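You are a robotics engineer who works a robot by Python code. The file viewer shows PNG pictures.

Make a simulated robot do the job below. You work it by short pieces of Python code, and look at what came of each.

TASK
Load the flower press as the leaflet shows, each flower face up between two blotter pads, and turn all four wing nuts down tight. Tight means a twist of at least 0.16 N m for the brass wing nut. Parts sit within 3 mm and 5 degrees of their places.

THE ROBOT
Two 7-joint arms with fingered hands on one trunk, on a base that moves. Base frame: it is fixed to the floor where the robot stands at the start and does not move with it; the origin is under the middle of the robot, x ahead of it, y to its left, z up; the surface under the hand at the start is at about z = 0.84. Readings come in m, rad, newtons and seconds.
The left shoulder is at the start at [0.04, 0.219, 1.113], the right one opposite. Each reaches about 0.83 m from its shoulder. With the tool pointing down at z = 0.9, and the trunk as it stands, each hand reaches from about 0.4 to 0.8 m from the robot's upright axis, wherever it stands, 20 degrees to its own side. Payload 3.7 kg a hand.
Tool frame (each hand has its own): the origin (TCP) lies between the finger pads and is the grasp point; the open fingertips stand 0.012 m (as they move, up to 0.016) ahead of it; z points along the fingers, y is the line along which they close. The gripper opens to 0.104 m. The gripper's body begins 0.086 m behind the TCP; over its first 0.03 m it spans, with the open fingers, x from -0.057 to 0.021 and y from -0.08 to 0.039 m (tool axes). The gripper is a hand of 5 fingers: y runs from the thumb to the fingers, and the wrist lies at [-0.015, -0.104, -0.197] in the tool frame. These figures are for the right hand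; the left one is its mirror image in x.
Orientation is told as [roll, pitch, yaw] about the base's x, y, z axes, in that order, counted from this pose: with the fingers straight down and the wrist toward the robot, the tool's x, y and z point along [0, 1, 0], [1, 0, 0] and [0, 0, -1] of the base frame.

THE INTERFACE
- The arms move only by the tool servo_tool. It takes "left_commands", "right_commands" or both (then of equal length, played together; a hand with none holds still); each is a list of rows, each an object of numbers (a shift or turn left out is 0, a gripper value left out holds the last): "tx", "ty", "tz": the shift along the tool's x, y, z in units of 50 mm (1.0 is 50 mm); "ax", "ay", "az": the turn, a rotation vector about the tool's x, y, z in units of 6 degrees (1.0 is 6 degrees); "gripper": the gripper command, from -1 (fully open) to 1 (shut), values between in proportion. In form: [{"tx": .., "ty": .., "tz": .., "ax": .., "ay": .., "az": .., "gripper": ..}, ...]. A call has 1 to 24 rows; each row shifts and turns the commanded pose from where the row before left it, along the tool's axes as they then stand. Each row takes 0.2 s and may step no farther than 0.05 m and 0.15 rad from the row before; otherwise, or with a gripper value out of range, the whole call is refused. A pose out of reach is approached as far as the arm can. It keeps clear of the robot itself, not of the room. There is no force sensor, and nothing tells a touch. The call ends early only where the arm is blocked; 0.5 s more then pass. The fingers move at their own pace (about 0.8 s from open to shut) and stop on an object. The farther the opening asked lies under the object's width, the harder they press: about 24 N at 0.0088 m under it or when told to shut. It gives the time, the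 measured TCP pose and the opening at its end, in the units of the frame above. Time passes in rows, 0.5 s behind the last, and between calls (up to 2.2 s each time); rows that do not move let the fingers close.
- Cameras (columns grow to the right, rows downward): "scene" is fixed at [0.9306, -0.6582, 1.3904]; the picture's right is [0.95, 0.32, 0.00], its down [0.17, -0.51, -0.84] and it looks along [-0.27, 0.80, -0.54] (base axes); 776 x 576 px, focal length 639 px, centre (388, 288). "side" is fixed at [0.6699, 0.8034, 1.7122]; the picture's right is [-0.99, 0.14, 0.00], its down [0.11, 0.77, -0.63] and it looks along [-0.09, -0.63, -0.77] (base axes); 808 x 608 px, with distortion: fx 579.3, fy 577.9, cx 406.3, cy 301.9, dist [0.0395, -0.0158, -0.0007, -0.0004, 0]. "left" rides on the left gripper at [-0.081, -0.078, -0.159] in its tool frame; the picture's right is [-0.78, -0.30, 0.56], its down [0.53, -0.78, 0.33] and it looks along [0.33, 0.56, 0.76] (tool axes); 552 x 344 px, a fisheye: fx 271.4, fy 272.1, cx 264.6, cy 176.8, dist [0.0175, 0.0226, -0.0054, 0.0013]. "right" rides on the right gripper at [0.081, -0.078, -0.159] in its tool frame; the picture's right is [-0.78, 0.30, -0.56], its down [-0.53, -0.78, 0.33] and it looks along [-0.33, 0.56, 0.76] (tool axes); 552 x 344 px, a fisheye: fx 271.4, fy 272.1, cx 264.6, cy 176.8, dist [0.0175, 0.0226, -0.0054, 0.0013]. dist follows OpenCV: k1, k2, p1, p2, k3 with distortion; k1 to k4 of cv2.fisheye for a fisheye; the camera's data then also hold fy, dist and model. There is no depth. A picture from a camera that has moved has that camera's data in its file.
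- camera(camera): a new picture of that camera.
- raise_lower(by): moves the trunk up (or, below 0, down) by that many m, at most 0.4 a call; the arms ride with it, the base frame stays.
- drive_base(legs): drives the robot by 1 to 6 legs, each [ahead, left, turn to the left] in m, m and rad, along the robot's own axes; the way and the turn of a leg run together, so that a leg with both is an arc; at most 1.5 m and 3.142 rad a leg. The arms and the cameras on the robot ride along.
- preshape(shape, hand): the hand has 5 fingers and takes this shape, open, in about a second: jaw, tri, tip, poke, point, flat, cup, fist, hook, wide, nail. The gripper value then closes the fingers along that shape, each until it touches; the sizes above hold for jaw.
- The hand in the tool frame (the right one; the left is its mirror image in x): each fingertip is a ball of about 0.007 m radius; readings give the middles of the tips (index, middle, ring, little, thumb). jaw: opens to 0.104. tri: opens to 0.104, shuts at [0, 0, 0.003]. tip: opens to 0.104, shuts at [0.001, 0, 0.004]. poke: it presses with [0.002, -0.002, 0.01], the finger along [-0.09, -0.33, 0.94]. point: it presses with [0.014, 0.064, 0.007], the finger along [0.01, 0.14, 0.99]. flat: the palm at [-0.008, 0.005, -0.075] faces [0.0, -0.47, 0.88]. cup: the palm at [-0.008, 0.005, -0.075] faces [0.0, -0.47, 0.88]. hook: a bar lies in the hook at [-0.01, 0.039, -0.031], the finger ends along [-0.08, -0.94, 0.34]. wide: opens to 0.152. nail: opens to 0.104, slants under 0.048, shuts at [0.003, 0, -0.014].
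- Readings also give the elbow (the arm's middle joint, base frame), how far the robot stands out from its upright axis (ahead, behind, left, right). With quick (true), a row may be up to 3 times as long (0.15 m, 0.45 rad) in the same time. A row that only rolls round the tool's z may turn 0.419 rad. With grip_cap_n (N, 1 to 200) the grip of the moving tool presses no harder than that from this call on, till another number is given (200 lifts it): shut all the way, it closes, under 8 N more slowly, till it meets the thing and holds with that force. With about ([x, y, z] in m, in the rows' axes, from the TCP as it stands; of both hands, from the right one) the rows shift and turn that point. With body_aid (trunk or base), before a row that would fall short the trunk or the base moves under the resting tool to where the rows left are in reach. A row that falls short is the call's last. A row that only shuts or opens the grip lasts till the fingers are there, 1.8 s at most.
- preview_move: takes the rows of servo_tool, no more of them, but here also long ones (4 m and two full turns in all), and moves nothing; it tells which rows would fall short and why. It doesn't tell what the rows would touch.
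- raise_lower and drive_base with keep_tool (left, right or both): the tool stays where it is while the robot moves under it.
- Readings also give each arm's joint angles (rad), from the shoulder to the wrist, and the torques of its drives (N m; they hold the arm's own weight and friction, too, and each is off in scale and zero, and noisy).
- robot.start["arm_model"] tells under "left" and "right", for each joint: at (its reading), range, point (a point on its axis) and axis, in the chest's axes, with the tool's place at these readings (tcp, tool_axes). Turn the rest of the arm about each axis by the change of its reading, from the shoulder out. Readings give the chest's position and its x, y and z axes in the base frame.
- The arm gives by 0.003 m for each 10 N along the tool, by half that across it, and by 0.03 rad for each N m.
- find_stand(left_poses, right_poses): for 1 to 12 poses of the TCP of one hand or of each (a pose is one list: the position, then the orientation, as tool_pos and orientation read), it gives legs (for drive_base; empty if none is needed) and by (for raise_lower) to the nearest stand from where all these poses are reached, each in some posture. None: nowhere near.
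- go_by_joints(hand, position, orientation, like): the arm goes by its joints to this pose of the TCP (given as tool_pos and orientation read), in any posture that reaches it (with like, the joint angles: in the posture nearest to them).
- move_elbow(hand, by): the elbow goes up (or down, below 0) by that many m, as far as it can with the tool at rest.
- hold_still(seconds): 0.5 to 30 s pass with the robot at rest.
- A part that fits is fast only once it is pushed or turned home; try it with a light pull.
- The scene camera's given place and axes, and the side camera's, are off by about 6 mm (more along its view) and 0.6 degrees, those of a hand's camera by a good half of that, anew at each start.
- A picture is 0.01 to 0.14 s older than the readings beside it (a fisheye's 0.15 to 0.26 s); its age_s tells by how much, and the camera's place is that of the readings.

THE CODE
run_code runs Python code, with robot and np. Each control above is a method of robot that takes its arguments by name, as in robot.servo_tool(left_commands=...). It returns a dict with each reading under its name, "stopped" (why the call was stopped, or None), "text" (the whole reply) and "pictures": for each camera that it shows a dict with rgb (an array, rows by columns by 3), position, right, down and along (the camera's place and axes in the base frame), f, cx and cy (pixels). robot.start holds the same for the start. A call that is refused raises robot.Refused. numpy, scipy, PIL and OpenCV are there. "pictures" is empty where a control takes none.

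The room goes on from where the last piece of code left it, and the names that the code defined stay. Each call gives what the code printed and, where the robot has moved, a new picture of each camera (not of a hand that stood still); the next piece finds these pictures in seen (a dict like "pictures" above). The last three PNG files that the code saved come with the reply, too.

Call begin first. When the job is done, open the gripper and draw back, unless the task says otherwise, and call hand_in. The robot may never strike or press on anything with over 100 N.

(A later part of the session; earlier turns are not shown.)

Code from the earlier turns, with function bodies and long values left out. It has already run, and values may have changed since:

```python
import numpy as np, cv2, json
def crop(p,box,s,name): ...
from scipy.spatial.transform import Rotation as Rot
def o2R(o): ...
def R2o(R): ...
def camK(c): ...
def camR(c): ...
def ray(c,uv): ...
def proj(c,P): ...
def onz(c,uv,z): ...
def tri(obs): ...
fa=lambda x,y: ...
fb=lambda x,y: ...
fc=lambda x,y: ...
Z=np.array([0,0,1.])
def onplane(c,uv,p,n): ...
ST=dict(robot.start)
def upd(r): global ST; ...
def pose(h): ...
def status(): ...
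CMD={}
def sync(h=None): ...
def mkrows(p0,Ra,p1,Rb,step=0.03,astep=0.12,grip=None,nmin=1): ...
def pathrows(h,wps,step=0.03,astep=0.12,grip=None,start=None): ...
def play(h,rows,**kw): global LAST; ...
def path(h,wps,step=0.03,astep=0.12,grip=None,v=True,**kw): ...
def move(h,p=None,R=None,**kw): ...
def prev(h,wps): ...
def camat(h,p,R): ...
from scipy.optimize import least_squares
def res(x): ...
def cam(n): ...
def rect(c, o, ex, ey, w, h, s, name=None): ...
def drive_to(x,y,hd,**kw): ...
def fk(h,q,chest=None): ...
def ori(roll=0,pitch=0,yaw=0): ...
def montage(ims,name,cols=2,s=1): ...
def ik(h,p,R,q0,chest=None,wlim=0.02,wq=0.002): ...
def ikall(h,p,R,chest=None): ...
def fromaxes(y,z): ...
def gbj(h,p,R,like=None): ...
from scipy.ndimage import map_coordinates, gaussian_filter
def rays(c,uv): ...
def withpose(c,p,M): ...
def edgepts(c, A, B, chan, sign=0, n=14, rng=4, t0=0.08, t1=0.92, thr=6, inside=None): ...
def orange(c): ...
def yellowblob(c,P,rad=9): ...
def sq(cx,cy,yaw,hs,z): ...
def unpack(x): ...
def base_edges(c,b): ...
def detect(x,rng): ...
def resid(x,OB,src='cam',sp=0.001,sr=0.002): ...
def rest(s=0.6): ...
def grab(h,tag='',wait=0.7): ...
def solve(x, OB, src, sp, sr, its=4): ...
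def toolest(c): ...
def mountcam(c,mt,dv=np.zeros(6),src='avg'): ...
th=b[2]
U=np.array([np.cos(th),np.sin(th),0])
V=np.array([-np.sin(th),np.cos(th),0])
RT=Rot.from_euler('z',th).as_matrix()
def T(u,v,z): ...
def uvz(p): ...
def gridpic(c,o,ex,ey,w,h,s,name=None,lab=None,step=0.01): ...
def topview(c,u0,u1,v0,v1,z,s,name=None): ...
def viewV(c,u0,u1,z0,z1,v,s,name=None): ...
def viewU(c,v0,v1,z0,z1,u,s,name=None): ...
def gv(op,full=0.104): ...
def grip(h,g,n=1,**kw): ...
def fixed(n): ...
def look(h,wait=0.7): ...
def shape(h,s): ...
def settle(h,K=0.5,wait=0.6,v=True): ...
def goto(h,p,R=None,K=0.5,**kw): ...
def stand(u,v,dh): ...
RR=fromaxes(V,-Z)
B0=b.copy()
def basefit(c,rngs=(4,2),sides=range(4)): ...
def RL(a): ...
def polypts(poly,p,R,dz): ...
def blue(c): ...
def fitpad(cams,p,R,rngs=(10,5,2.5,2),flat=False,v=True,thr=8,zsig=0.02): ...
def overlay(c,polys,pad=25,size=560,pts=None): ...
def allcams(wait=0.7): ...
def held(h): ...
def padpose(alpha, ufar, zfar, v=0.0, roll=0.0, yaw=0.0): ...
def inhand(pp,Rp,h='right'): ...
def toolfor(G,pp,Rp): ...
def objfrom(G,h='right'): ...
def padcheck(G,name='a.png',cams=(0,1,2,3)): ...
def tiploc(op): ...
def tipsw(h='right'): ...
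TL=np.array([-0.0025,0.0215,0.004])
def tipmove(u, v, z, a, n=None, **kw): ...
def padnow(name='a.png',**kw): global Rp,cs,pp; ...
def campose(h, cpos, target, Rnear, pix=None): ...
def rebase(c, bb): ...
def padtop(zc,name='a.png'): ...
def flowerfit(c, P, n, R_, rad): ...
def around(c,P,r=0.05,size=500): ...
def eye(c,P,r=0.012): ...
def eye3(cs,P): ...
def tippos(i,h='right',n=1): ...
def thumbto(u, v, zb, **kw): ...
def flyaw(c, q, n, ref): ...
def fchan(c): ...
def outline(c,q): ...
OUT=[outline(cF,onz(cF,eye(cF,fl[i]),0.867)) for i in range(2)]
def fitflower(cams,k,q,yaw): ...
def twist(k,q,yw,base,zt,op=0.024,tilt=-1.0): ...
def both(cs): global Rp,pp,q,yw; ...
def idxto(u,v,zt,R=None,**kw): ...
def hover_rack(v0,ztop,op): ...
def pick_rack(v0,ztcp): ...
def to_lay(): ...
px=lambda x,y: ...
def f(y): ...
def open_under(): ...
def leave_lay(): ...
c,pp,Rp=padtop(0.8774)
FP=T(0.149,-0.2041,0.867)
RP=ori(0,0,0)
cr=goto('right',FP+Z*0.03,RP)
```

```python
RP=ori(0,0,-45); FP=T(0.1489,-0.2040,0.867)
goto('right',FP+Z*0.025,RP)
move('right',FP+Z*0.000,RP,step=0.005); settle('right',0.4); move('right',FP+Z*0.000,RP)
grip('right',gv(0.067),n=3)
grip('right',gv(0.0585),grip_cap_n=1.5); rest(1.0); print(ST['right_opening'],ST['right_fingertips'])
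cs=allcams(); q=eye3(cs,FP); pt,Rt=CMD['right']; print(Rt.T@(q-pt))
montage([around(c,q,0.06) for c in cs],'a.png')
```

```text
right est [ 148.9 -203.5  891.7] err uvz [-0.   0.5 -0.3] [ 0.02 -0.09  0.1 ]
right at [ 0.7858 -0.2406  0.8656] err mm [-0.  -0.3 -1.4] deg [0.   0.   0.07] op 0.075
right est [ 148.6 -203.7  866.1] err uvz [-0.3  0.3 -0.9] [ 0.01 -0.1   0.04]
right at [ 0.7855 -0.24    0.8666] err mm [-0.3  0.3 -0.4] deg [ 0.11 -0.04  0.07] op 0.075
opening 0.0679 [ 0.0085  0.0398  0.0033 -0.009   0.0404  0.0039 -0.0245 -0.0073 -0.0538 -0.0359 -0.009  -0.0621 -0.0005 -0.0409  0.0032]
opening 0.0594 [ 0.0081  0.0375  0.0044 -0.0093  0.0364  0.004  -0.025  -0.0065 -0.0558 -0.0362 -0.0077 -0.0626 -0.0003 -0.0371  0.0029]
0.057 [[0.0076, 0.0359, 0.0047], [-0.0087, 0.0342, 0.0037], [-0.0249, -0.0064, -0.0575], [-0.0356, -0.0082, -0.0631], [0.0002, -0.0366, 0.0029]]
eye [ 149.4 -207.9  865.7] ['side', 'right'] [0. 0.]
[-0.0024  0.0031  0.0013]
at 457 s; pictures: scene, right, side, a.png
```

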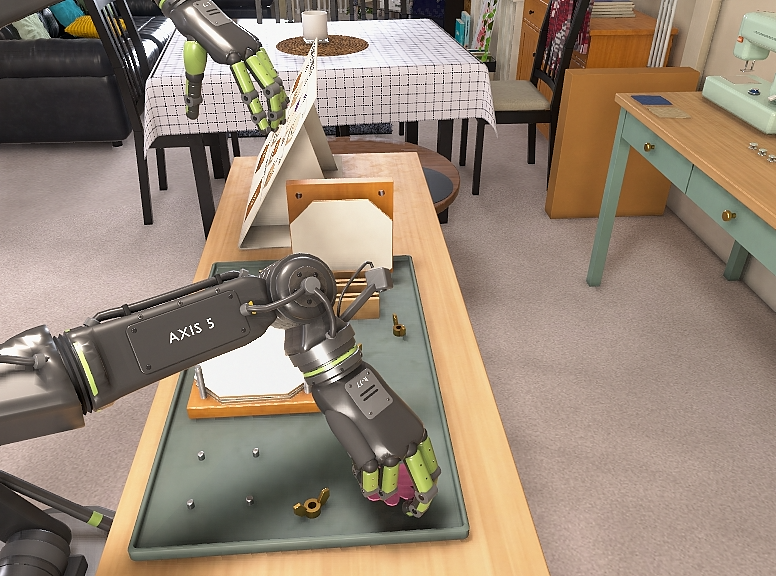

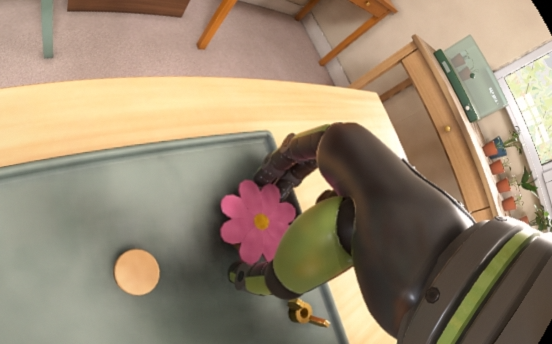

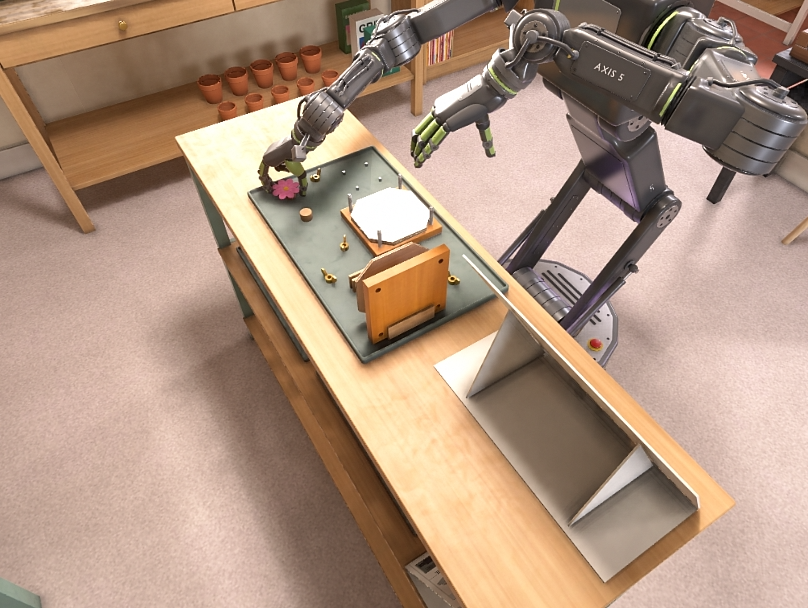

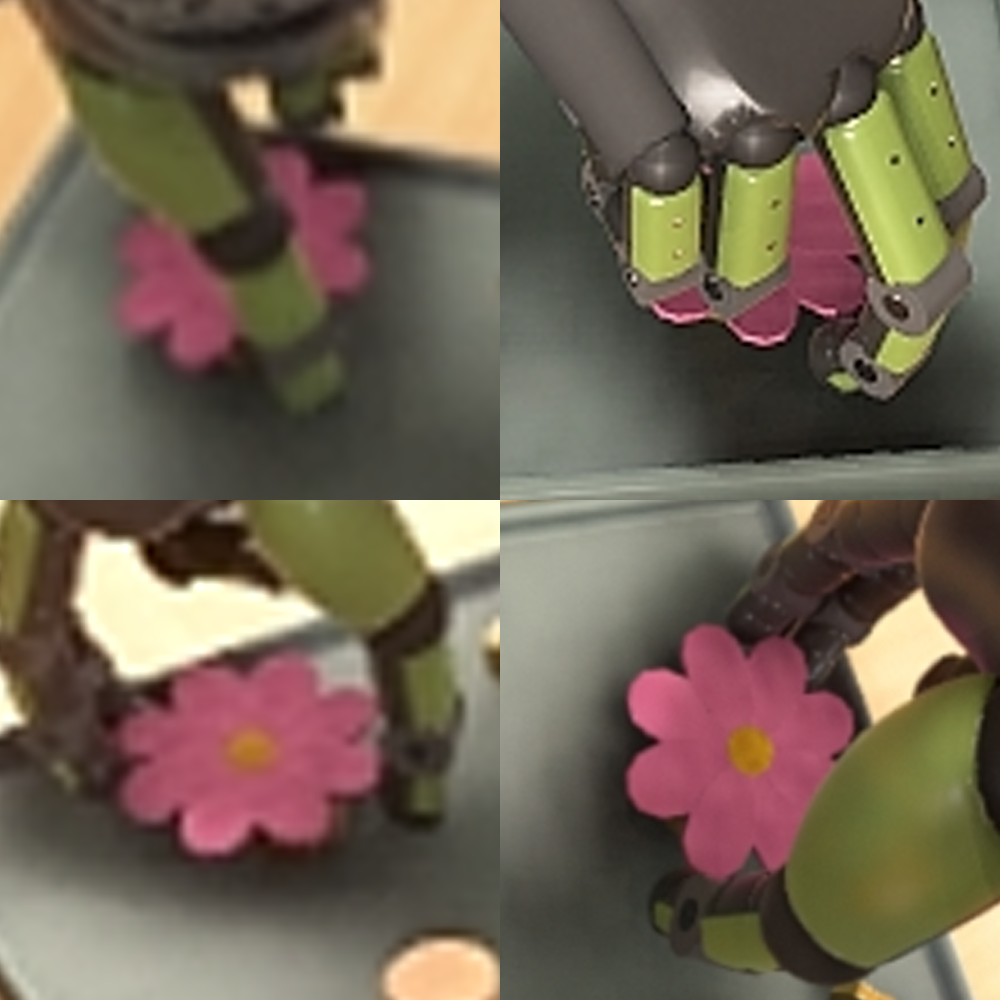

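```python
def fit3d(cams,k,p,R):
    O=OUT[k]; tg=np.roll(O,-1,0)-np.roll(O,1,0); N=np.c_[tg[:,1],-tg[:,0]]; N/=np.linalg.norm(N,axis=1)[:,None]; s=np.arange(-0.005,0.00501,0.00025)
    for it in range(5):
        A=[];B=[]
        for c in cams:
            W=O[:,None,:]+s[None,:,None]*N[:,None,:]; P=p+W@R[:,:2].T; uv=proj(c,P.reshape(-1,3))
            f=map_coordinates(fchan(c),[uv[:,1],uv[:,0]],order=1).reshape(len(O),-1)
            for i in range(len(O)):
                a,b=f[i,:5].mean(),f[i,-5:].mean()
                if a>0.15 and b<0.35*a:
                    d=-0.005+0.00025*(np.clip((f[i]-b)/(a-b),0,1).sum()-0.5)
                    X=p+R[:,:2]@O[i]; t=R[:,:2]@[-N[i,1],N[i,0]]; n=np.cross(t,X-c['position']); n/=np.linalg.norm(n)
                    A.append(np.r_[n,np.cross(X-p,n)]); B.append(d*(R[:,:2]@N[i])@n)
        A=np.array(A);B=np.array(B);w=np.ones(len(B)); Lm=np.diag([.02]*3+[.0005]*3)
        for j in range(4):
            d=np.linalg.lstsq(np.r_[A*w[:,None],Lm],np.r_[B*w,np.zeros(6)],rcond=None)[0]; w=1/np.sqrt(1+((A@d-B)/0.0005)**2)
        p=p+d[:3]; R=Rot.from_rotvec(d[3:]).as_matrix()@R
    pt,Rt=CMD['right']; print('flower',(uvz(p)*1e3).round(1),np.degrees(Rot.from_matrix(RT.T@R).as_euler('xyz')).round(1),'n',len(B),'in hand',(Rt.T@(p-pt)*1e3).round(1),'normal',(Rt.T@R[:,2]).round(3))
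    return p,R
fp,fR=fit3d(cs,1,FP.copy(),RT.copy())
move('right',FP+Z*0.006,RP,step=0.003); cs=allcams(); fp,fR=fit3d(cs,1,fp+Z*0.006,fR)
rest(4); cs=allcams(); fp,fR=fit3d(cs,1,fp,fR); print(ST['right_opening'],ST['right_fingertips'])
montage([around(c,fp,0.06) for c in cs],'a.png')
```

```text
flower [ 150.2 -206.5  865.6] [-10.4   2.   -0.3] n 235 in hand [-0.9  2.7  1.4] normal [ 0.153 -0.103 -0.983]
right at [ 0.7858 -0.2403  0.8739] err mm [-0.   0.   0.9] deg [ 0.05 -0.02  0.13] op 0.0568
flower [ 151.  -206.8  871.9] [-10.3   2.5  -0.1] n 251 in hand [-0.5  3.4  1.1] normal [ 0.158 -0.096 -0.983]
flower [ 150.9 -206.7  871.8] [-10.3   2.5  -0.4] n 249 in hand [-0.5  3.3  1.2] normal [ 0.157 -0.094 -0.983]
0.0568 [[0.0076, 0.0359, 0.0047], [-0.0086, 0.0339, 0.0039], [-0.0249, -0.0064, -0.0575], [-0.0353, -0.0084, -0.0614], [0.0002, -0.0366, 0.0029]]
at 463 s; pictures: scene, right, side, a.png
```

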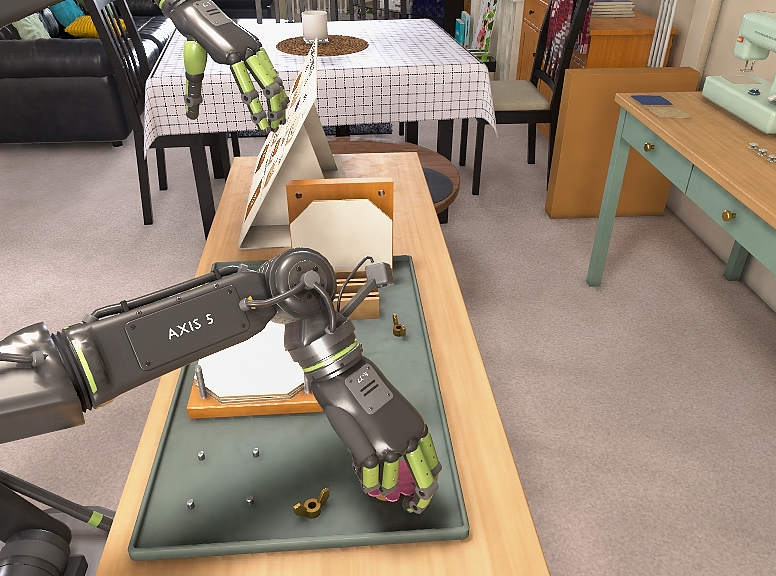

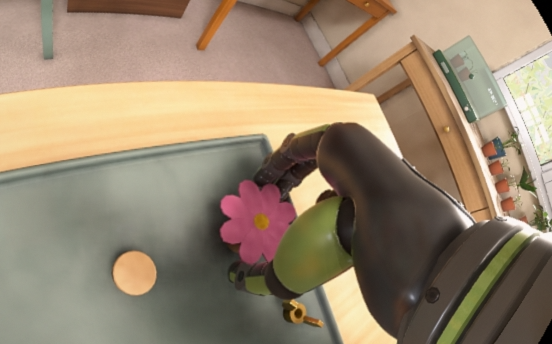

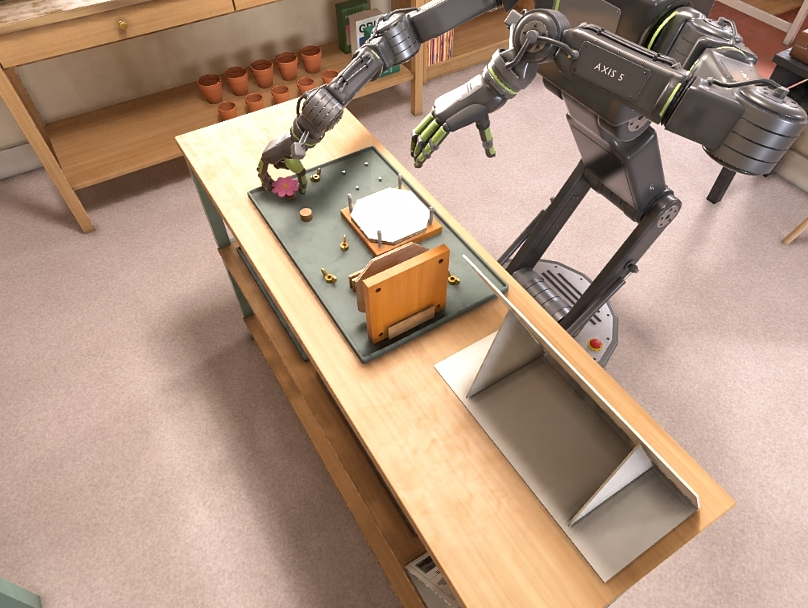

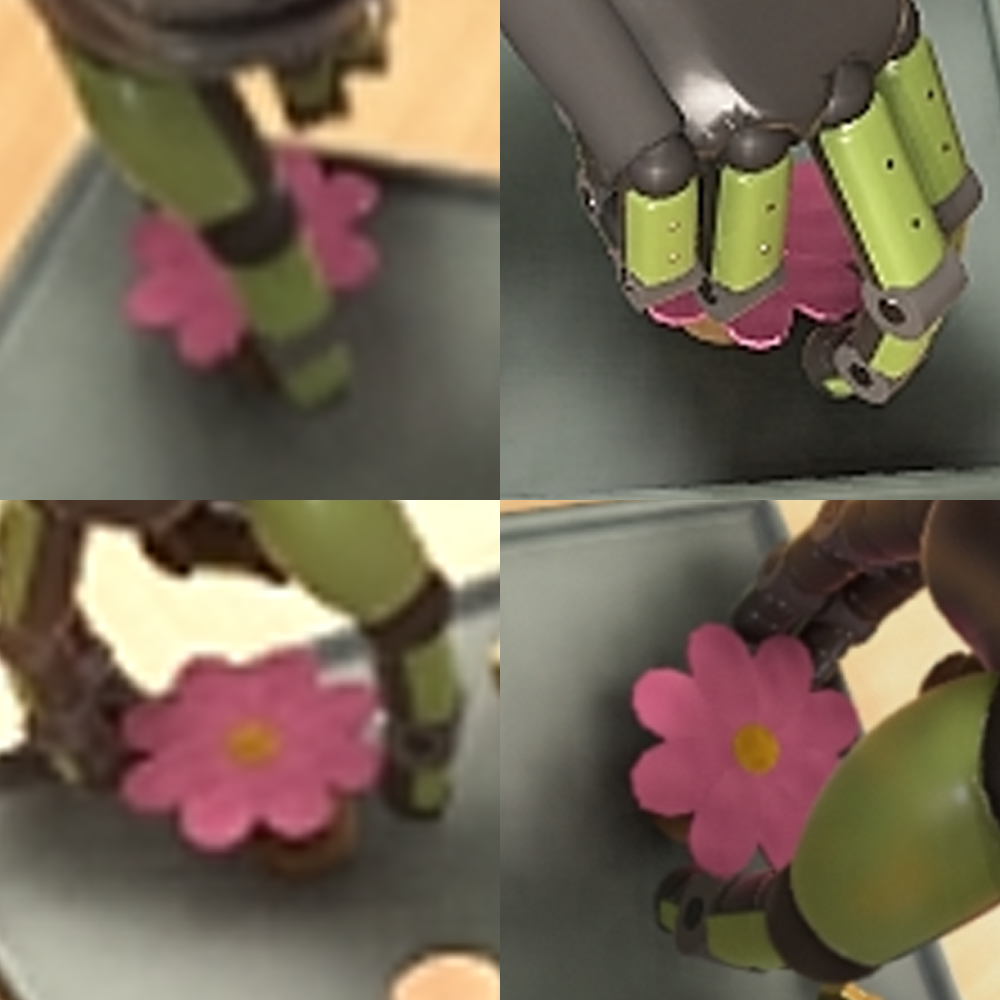

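```python
Gf=inhand(fp,fR); R0_=ori(0,0,0)
path('right',[(FP+Z*0.075,RP),(T(0.0,0.0,0.945),R0_)],step=0.014,astep=0.06)
move('right',T(0.0,0.0005,0.902),R0_,step=0.01); settle('right',0.5)
move('right',T(0.0,0.0005,0.8932),R0_,step=0.003)
cs=allcams(); fp,fR=fit3d(cs,1,*objfrom(Gf))
montage([around(c,fp,0.06) for c in cs],'a.png')
```

```text
right at [ 0.5681 -0.1118  0.9457] err mm [0.2 0.8 0.7] deg [0.06 0.15 0.22] op 0.0567
right at [ 0.5678 -0.1127  0.9029] err mm [ 0.1 -0.5  0.9] deg [0.01 0.13 0.22] op 0.0567
right est [  0.3   0.1 902.6] err uvz [ 0.3 -0.4  0.6] [0.13 0.09 0.17]
right at [ 0.5682 -0.1112  0.894 ] err mm [0.5 1.  0.8] deg [0.06 0.15 0.1 ] op 0.0567
flower [  2.4   0.6 895.1] [-5.8  3.2 44.3] n 253 in hand [ 0.1  2.4 -1.9] normal [ 0.112 -0.031 -0.993]
at 472 s; pictures: scene, right, side, a.png
```

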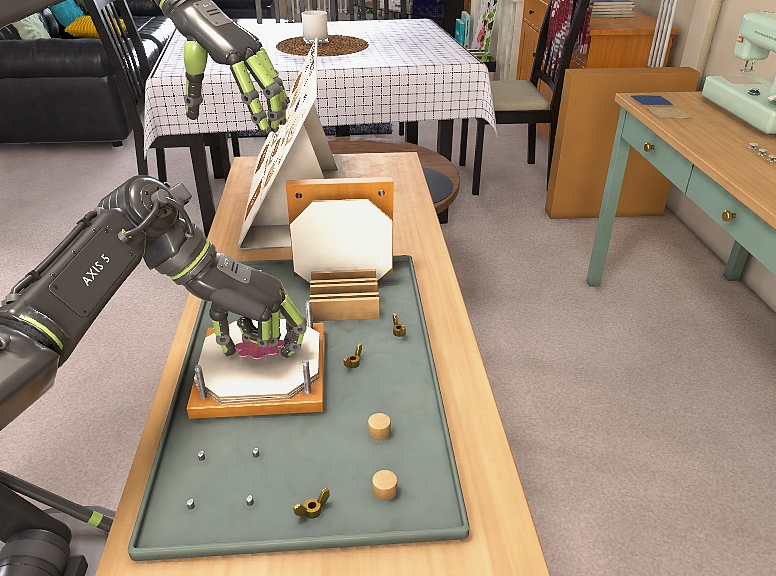

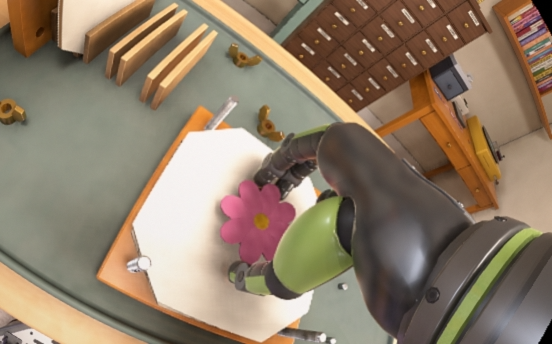

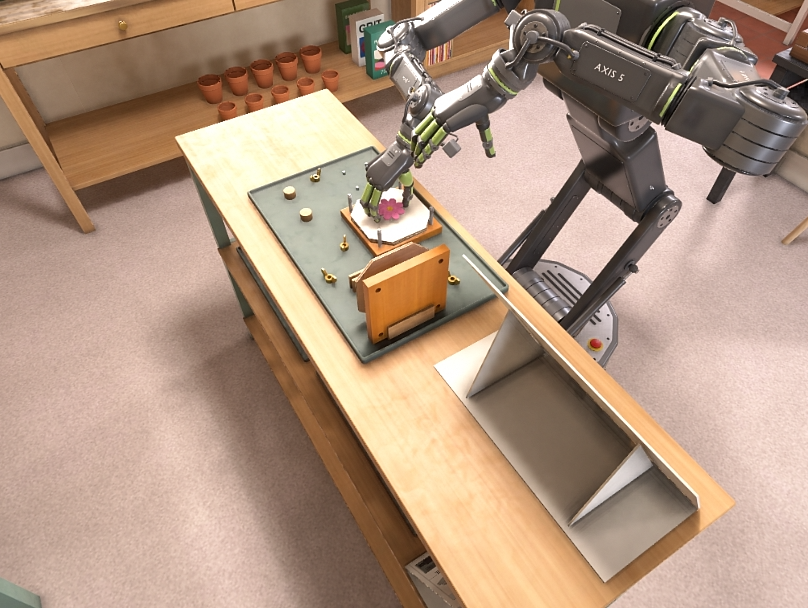

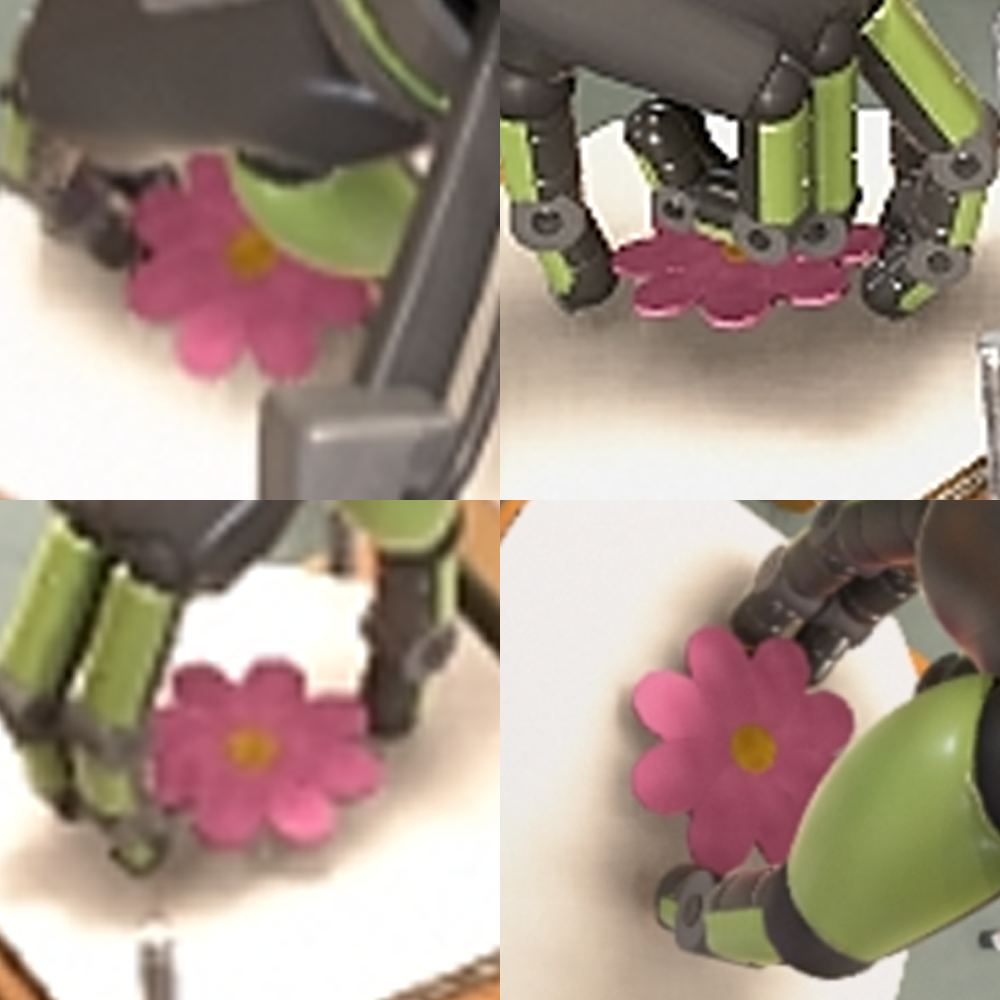

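```python
play('right',[{'gripper':gv(0.080)}]*4,grip_cap_n=200); print(ST['right_opening'])
cs=allcams(); q=eye3(cs,T(0,0,0.882)); FK=1; q[2]=0.882; yw=flyaw(cs[2],q,8,-90); print(yw); both(cs)
montage([around(c,q,0.06) for c in cs],'a.png')
```

```text
0.081
eye [  1.3   0.6 881.9] ['scene', 'side', 'right'] [0.4 0.3 0.5]
0.184826231130657
flower [1.3 1.1] yaw 0.3 n 257
pad centre [  0.1   0.3 876.5] rpy [ 0.   0.  -0.3] med 0.38 147
at 474 s; pictures: scene, right, side, a.png
```

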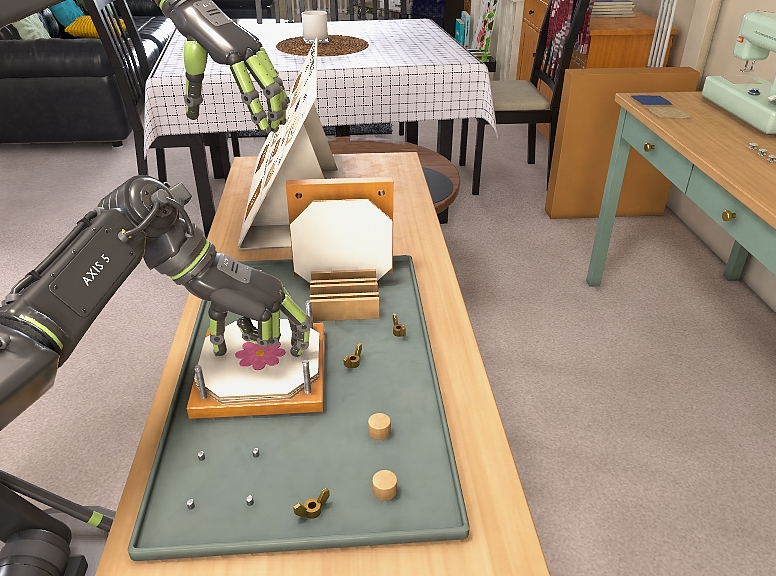

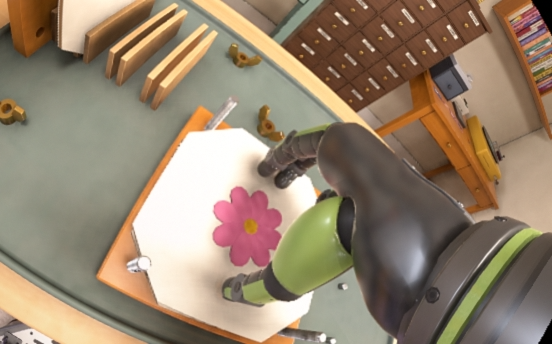

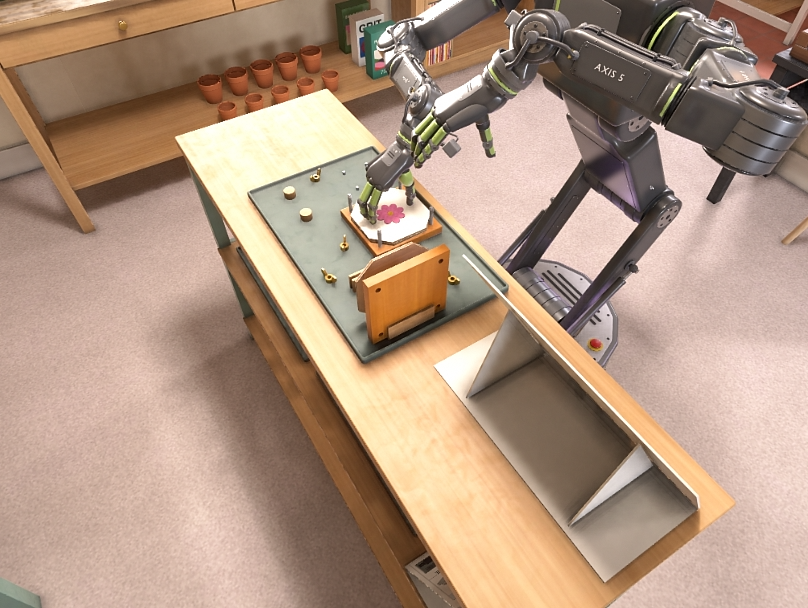

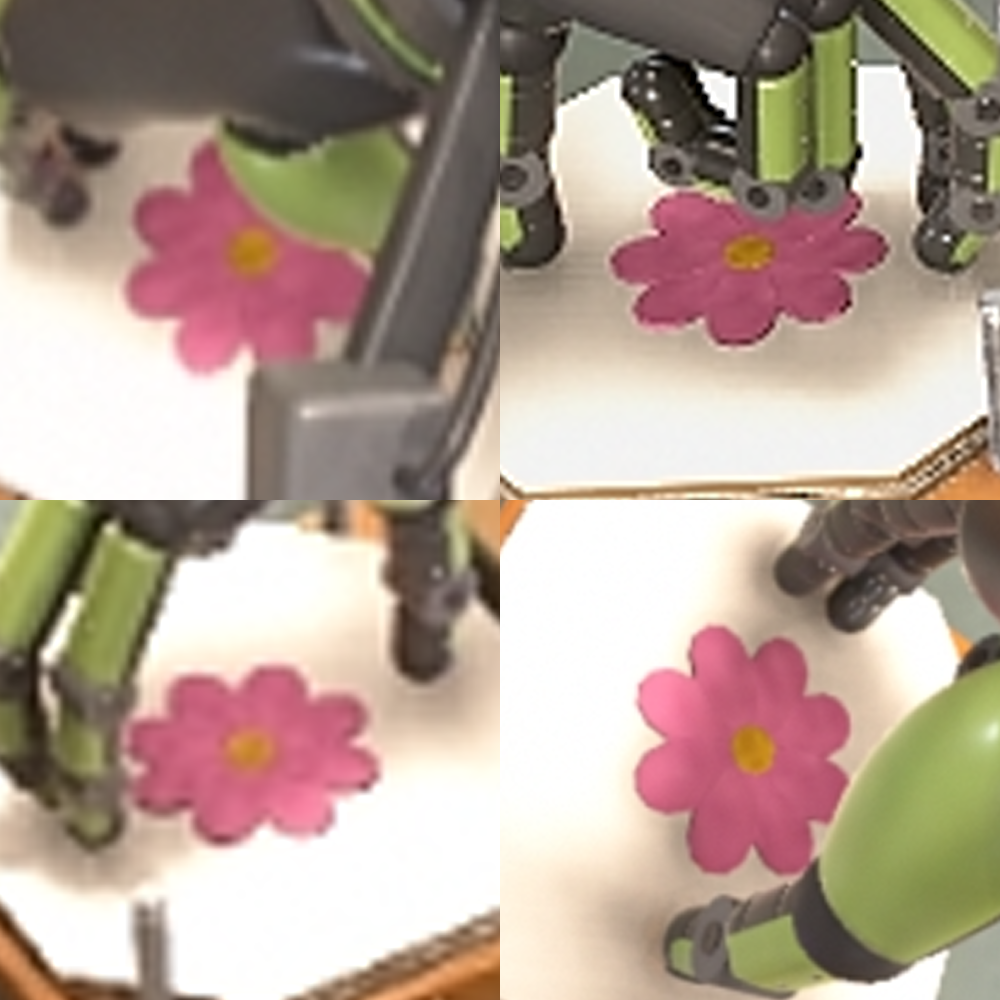

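```python
def basefit(c,rngs=(3,2),spans=((0.03,0.17),(0.83,0.97)),top=None,v=True):
    bb=B0.copy(); ch=orange(c)
    for rng in rngs:
        E=[]
        for i,lv in base_edges(c,bb):
            Q=sq(*bb[:4],bb[4+lv]); e=np.concatenate([edgepts(c,Q[i],Q[(i+1)%4],ch,-1,rng=rng,inside=Q.mean(0),thr=9,t0=a,t1=b_,n=8) for a,b_ in spans])
            if len(e)>=3: E.append((i,lv,rays(c,e)@camR(c).T))
        def f(y):
            r=[]
            for i,lv,d in E:
                Q=sq(*y,bb[3],bb[4+lv]); n=np.cross(Q[i]-c['position'],Q[(i+1)%4]-c['position']); r.append(d@n/np.linalg.norm(n)*c['f']/0.4)
            return np.concatenate(r+[(y-B0[:3])/[.02,.02,.1]])
        s=least_squares(f,bb[:3],loss='cauchy',x_scale=0.001); bb[:3]=s.x
    if v: print('base offset mm',(uvz(np.r_[bb[:2],0])[:2]*1e3).round(1),'deg',np.degrees(bb[2]-th).round(2),'edges',[(e[0],len(e[2])) for e in E],'med',np.median(np.abs(s.fun)).round(2))
    return bb
p,R=CMD['right']; move('right',p+Z*0.01,R,step=0.004,v=False); move('right',p+Z*0.08,R,step=0.02,v=False)
c,pp,Rp=padtop(0.8774); q,yw=fitflower([c],1,q,yw); print(uvz(onz(c,eye(c,q),0.882)))
```

```text
right est [ 31.7 -84.5 960.9] err uvz [-0.1  0.4  0.6] [-0.07 -0.12  0.08]
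base offset mm [ 0.1 -0.2] deg 0.03 edges [(0, 14), (1, 14), (2, 13), (3, 14)] med 0.65
pad centre [ -0.3  -0.1 877.9] rpy [ 0.    0.   -0.36] med 0.11 70
flower [0.7 0.8] yaw 0.4 n 90
[0.0007 0.0007 0.882 ]
at 481 s; pictures: scene, right, side, a.png
```

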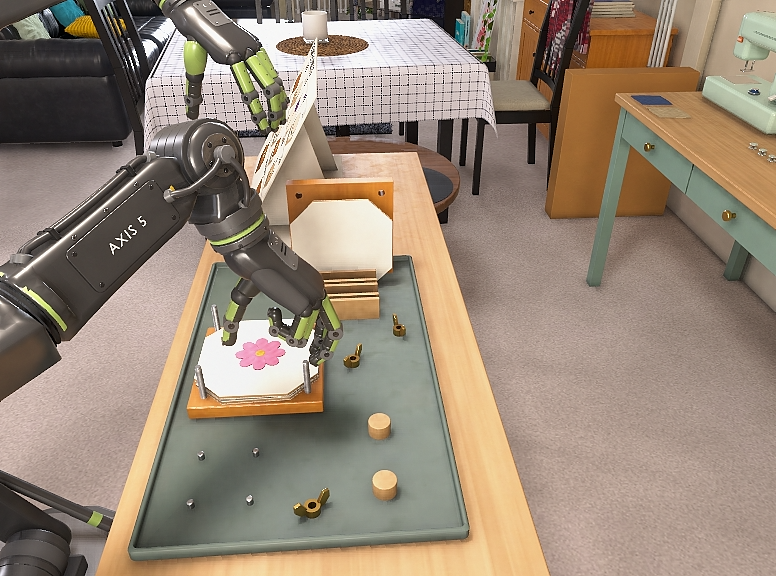

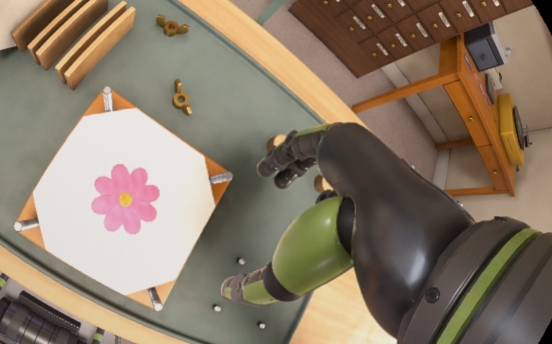

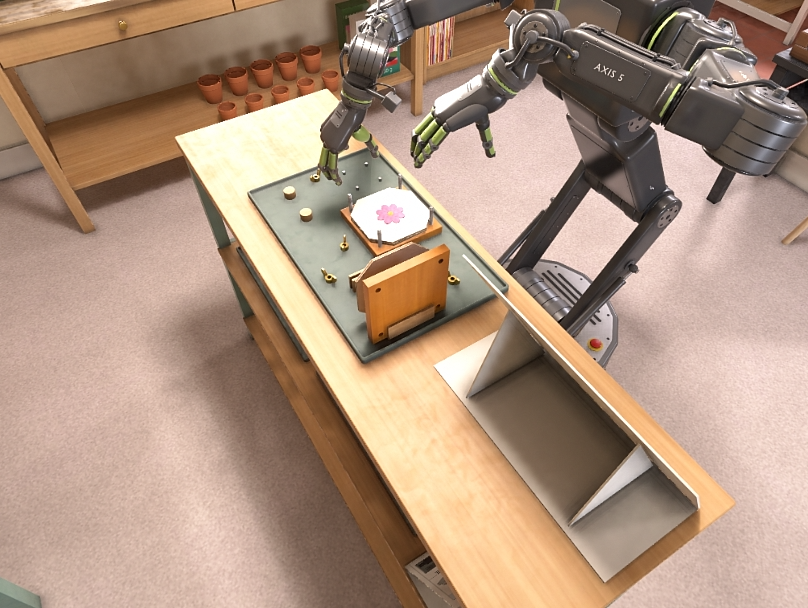

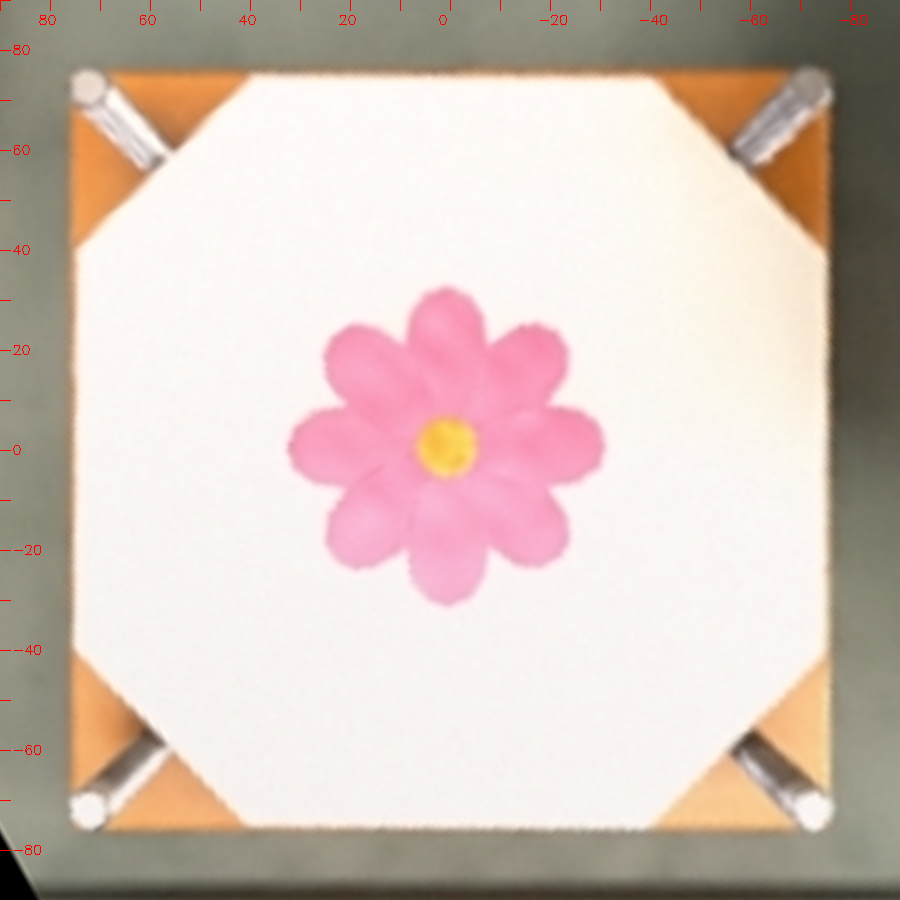

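```python
move('right',T(-0.02,-0.16,1.14),ori(0,0,30),v=False); shape('right','jaw')
move('left',T(-0.12,0.12,1.15),ori(0,-15,-20),v=False)
stand(-0.497,0.14,20)
v0=0.1965
move('left',T(-0.11,v0+0.085,1.10),ori(0,-15,0),v=False)
RRt=Rot.from_rotvec(U*np.radians(10)).as_matrix()@RR; print(RT.T@RRt)
move('right',T(0.111,v0-0.001,1.07),RRt,grip=gv(0.014),v=False)
cr=goto('right',T(0.111,v0-0.001,1.02),RRt); print(ST['right_opening'],ST['right_fingertips'])
cl=look('left'); viewU(cl,0.10,0.30,0.93,1.10,0.111,5000,'a.png');
```

```text
jaw 0.0971 [ 0.006   0.058   0.003  -0.0109  0.0581  0.0038 -0.0283  0.0534  0.0017 -0.043   0.048  -0.015  -0.0004 -0.0594  0.0023]
base [-0.4942  0.1446  0.    ] 20.100092215355385 None
[[-1.     -0.      0.    ]
 [ 0.      0.9848  0.1736]
 [-0.      0.1736 -0.9848]]
right est [ 112.4  195.7 1020.5] err uvz [1.4 0.2 0.5] [ 0.14 -0.22 -0.23]
0.0146 [[0.0059, 0.0137, 0.0033], [-0.0111, 0.0141, 0.0041], [-0.0278, 0.0156, -0.0008], [-0.0436, 0.0163, -0.012], [-0.0002, -0.0148, 0.0028]]
at 496 s; pictures: scene, right, left, side, a.png
```

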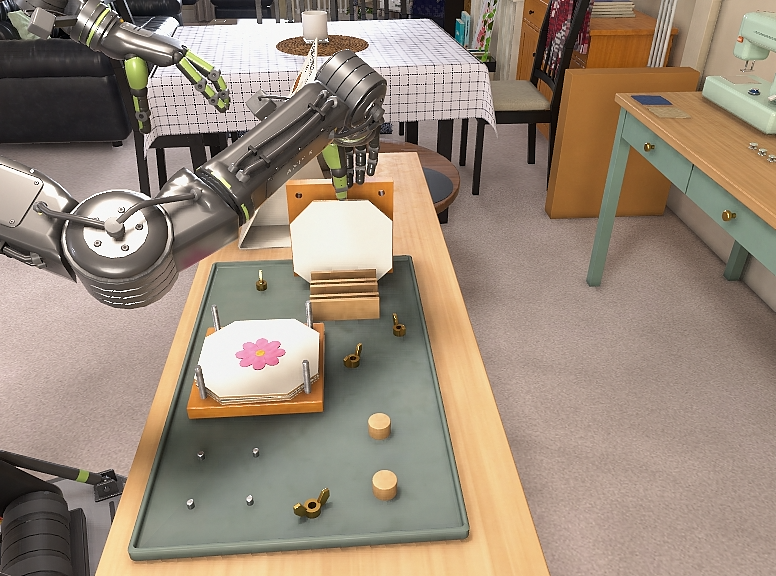

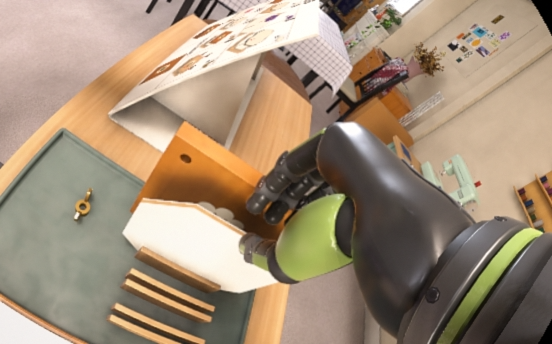

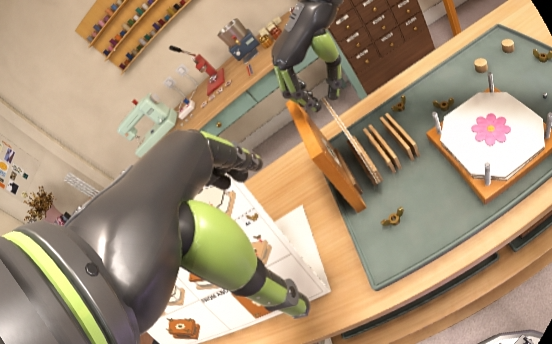

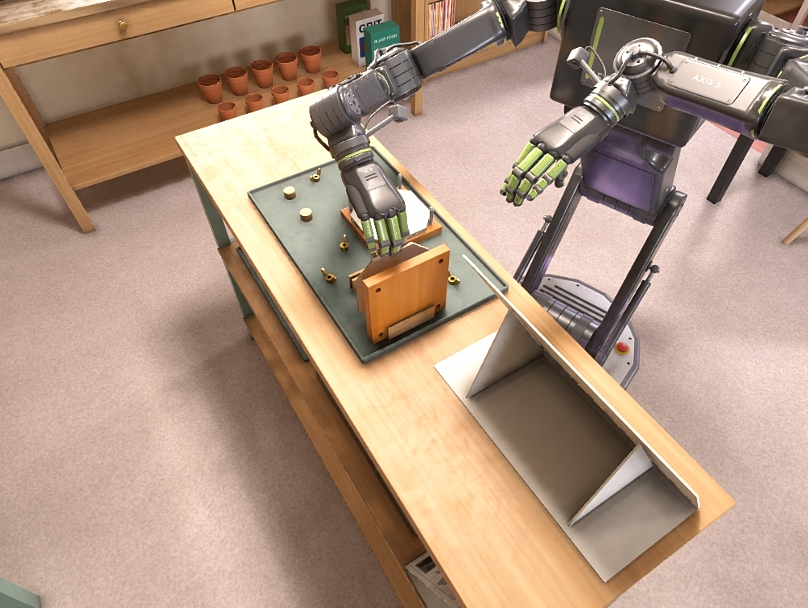

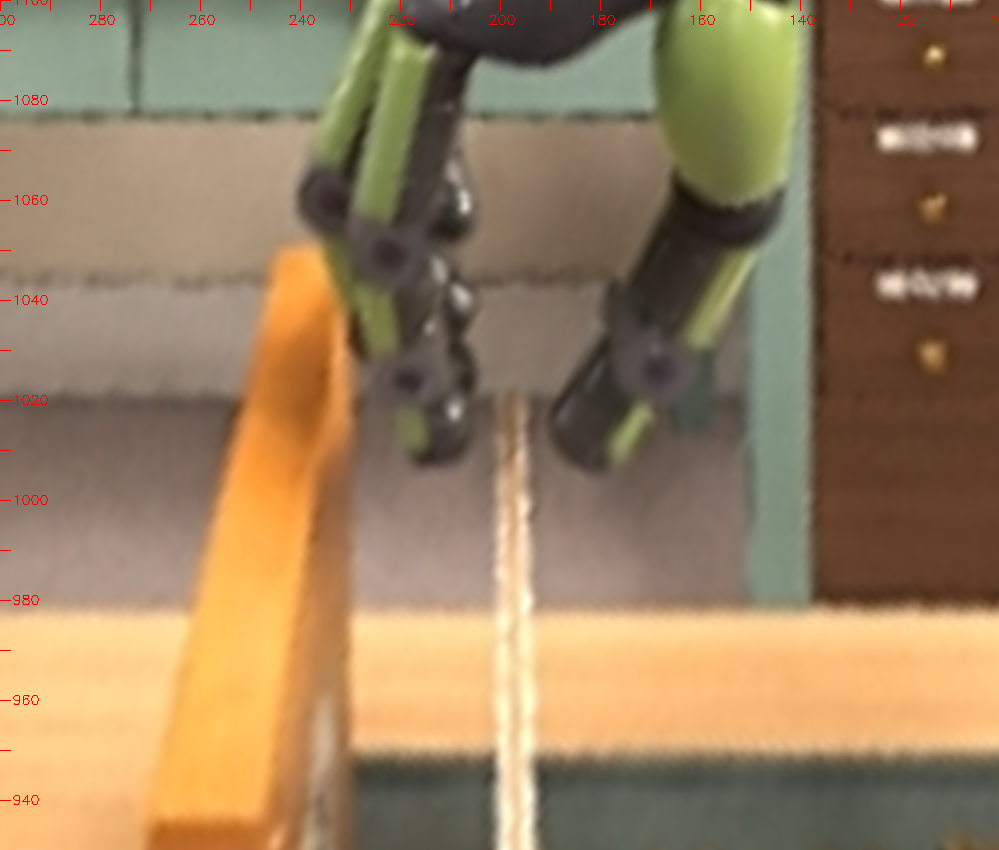

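```python
move('right',T(0.111,v0-0.0008,0.9925),RRt,step=0.006)
move('right',T(0.111,v0-0.0003,0.9925),RR,grip=gv(0.008),astep=0.04)
grip('right',1,grip_cap_n=200); rest()
move('right',T(0.111,v0-0.0005,1.035),RR,step=0.008); move('right',T(0.111,v0-0.008,1.10),RR,step=0.015); print(ST['right_fingertips'])
cl=look('left'); viewU(cl,0.08,0.30,0.90,1.14,0.111,3500,'a.png');
```

```text
right at [0.5898 0.1126 0.9921] err mm [-1.9  1.5 -0.4] deg [ 0.24 -0.2  -0.22] op 0.0146
right at [0.5895 0.1123 0.992 ] err mm [-2.   0.8 -0.5] deg [-0.12  0.13  0.  ] op 0.0074
opening 0.0048 [ 0.0059  0.0075  0.0031 -0.0105  0.0088  0.0035 -0.0267  0.0083  0.0004 -0.043   0.0068 -0.0125 -0.0003 -0.0061  0.0015]
right at [0.5904 0.113  1.0338] err mm [-1.1  1.6 -1.2] deg [-0.02  0.18  0.  ] op 0.0047
right at [0.5923 0.105  1.1001] err mm [-2.2  0.5  0.1] deg [-0.12  0.13  0.  ] op 0.0041
[[0.0038, 0.0084, 0.0041], [-0.0113, 0.0084, 0.0032], [-0.0273, 0.0063, -0.0004], [-0.0432, 0.005, -0.0133], [0.0007, -0.005, 0.0007]]
at 504 s; pictures: scene, right, side, a.png
```

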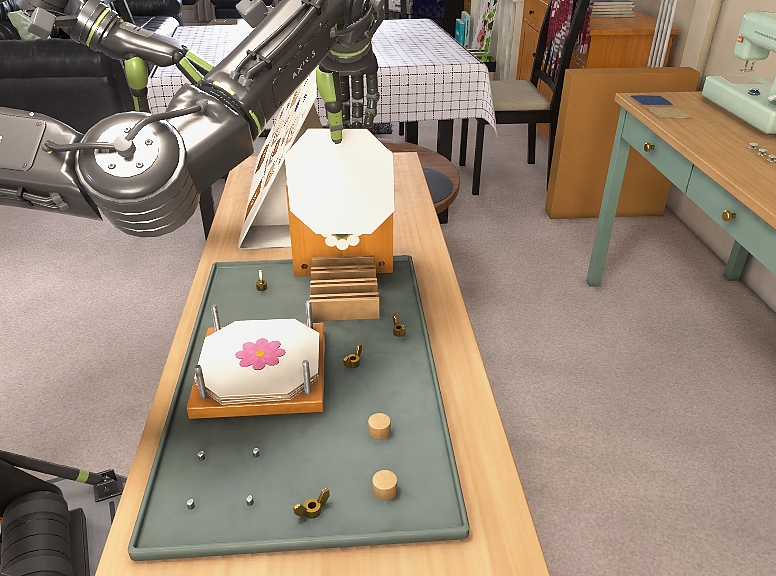

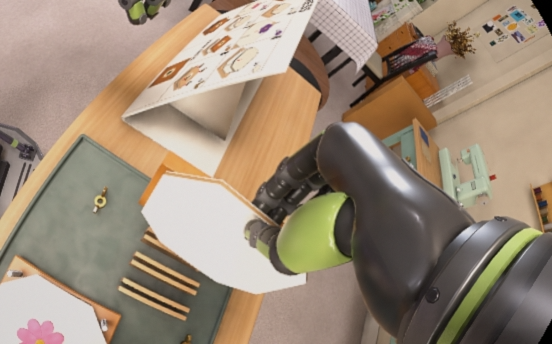

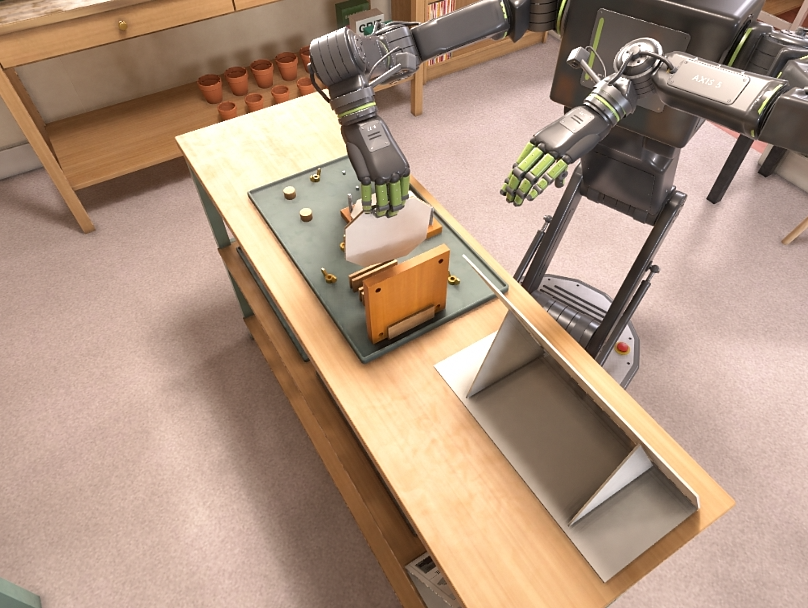

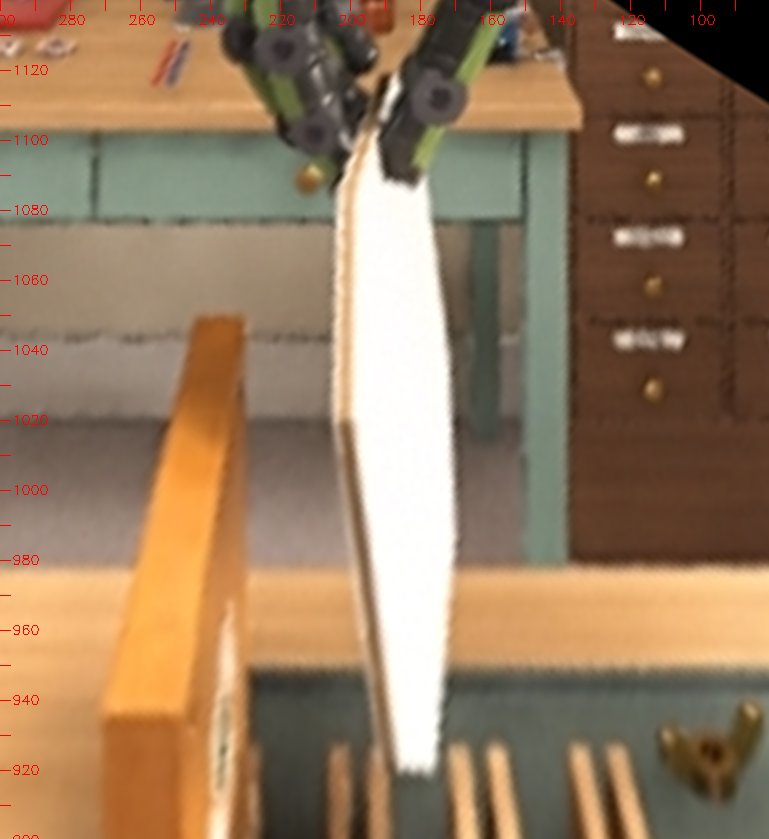

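```python
def stand(u,v,dh,**kw):
    g=T(u,v,0); drive_to(g[0],g[1],th+np.radians(dh),**kw); s=ST['stopped']; rest(0.8); sync(); print('base',uvz(np.r_[ST['robot x, y, heading'][:2],0]),np.degrees(ST['robot x, y, heading'][2]-th),s)
path('right',[(T(0.09,0.10,1.11),RR),(T(-0.05,-0.14,1.09),RR)],v=False); print(ST['right_fingertips'])
stand(-0.64,0.12,0,keep_tool='right'); print(ST['right_fingertips'],uvz(pose('right')[0]),uvz(pose('left')[0])); status()
```

```text
[[0.0089, 0.0069, 0.0035], [-0.0113, 0.0079, 0.0039], [-0.0267, 0.007, -0.0004], [-0.0432, 0.005, -0.0133], [0.0, -0.0068, 0.0015]]
base [-0.6424  0.1174  0.    ] 0.4476398423681455 None
[[0.0047, 0.0075, 0.0038], [-0.0097, 0.0078, 0.0037], [-0.0277, 0.0061, -0.0007], [-0.0432, 0.005, -0.0133], [0.0002, -0.0057, 0.0014]] [-0.049  -0.1384  1.0881] [-0.2315  0.1162  1.1   ]
left [ 0.3093 -0.0984  1.1   ] [  0.1 -15.    3.5] op 0.1035 jaw q [ 1.862  0.503 -1.642  2.33   0.885 -1.401  1.593] elb [0.0808 0.1875 1.2934]
right [ 0.5782 -0.2591  1.0881] [  0.3   0.  113.4] op 0.002 jaw q [ 1.438  0.487 -0.731  0.716  1.541 -1.847 -1.302] elb [ 0.3736 -0.4578  1.192 ]
base [-0.068, -0.2612, 0.418] chest [-0.0622, -0.2607, 1.2152] t 514.7 stopped None
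at 515 s; pictures: scene, right, left, side
```

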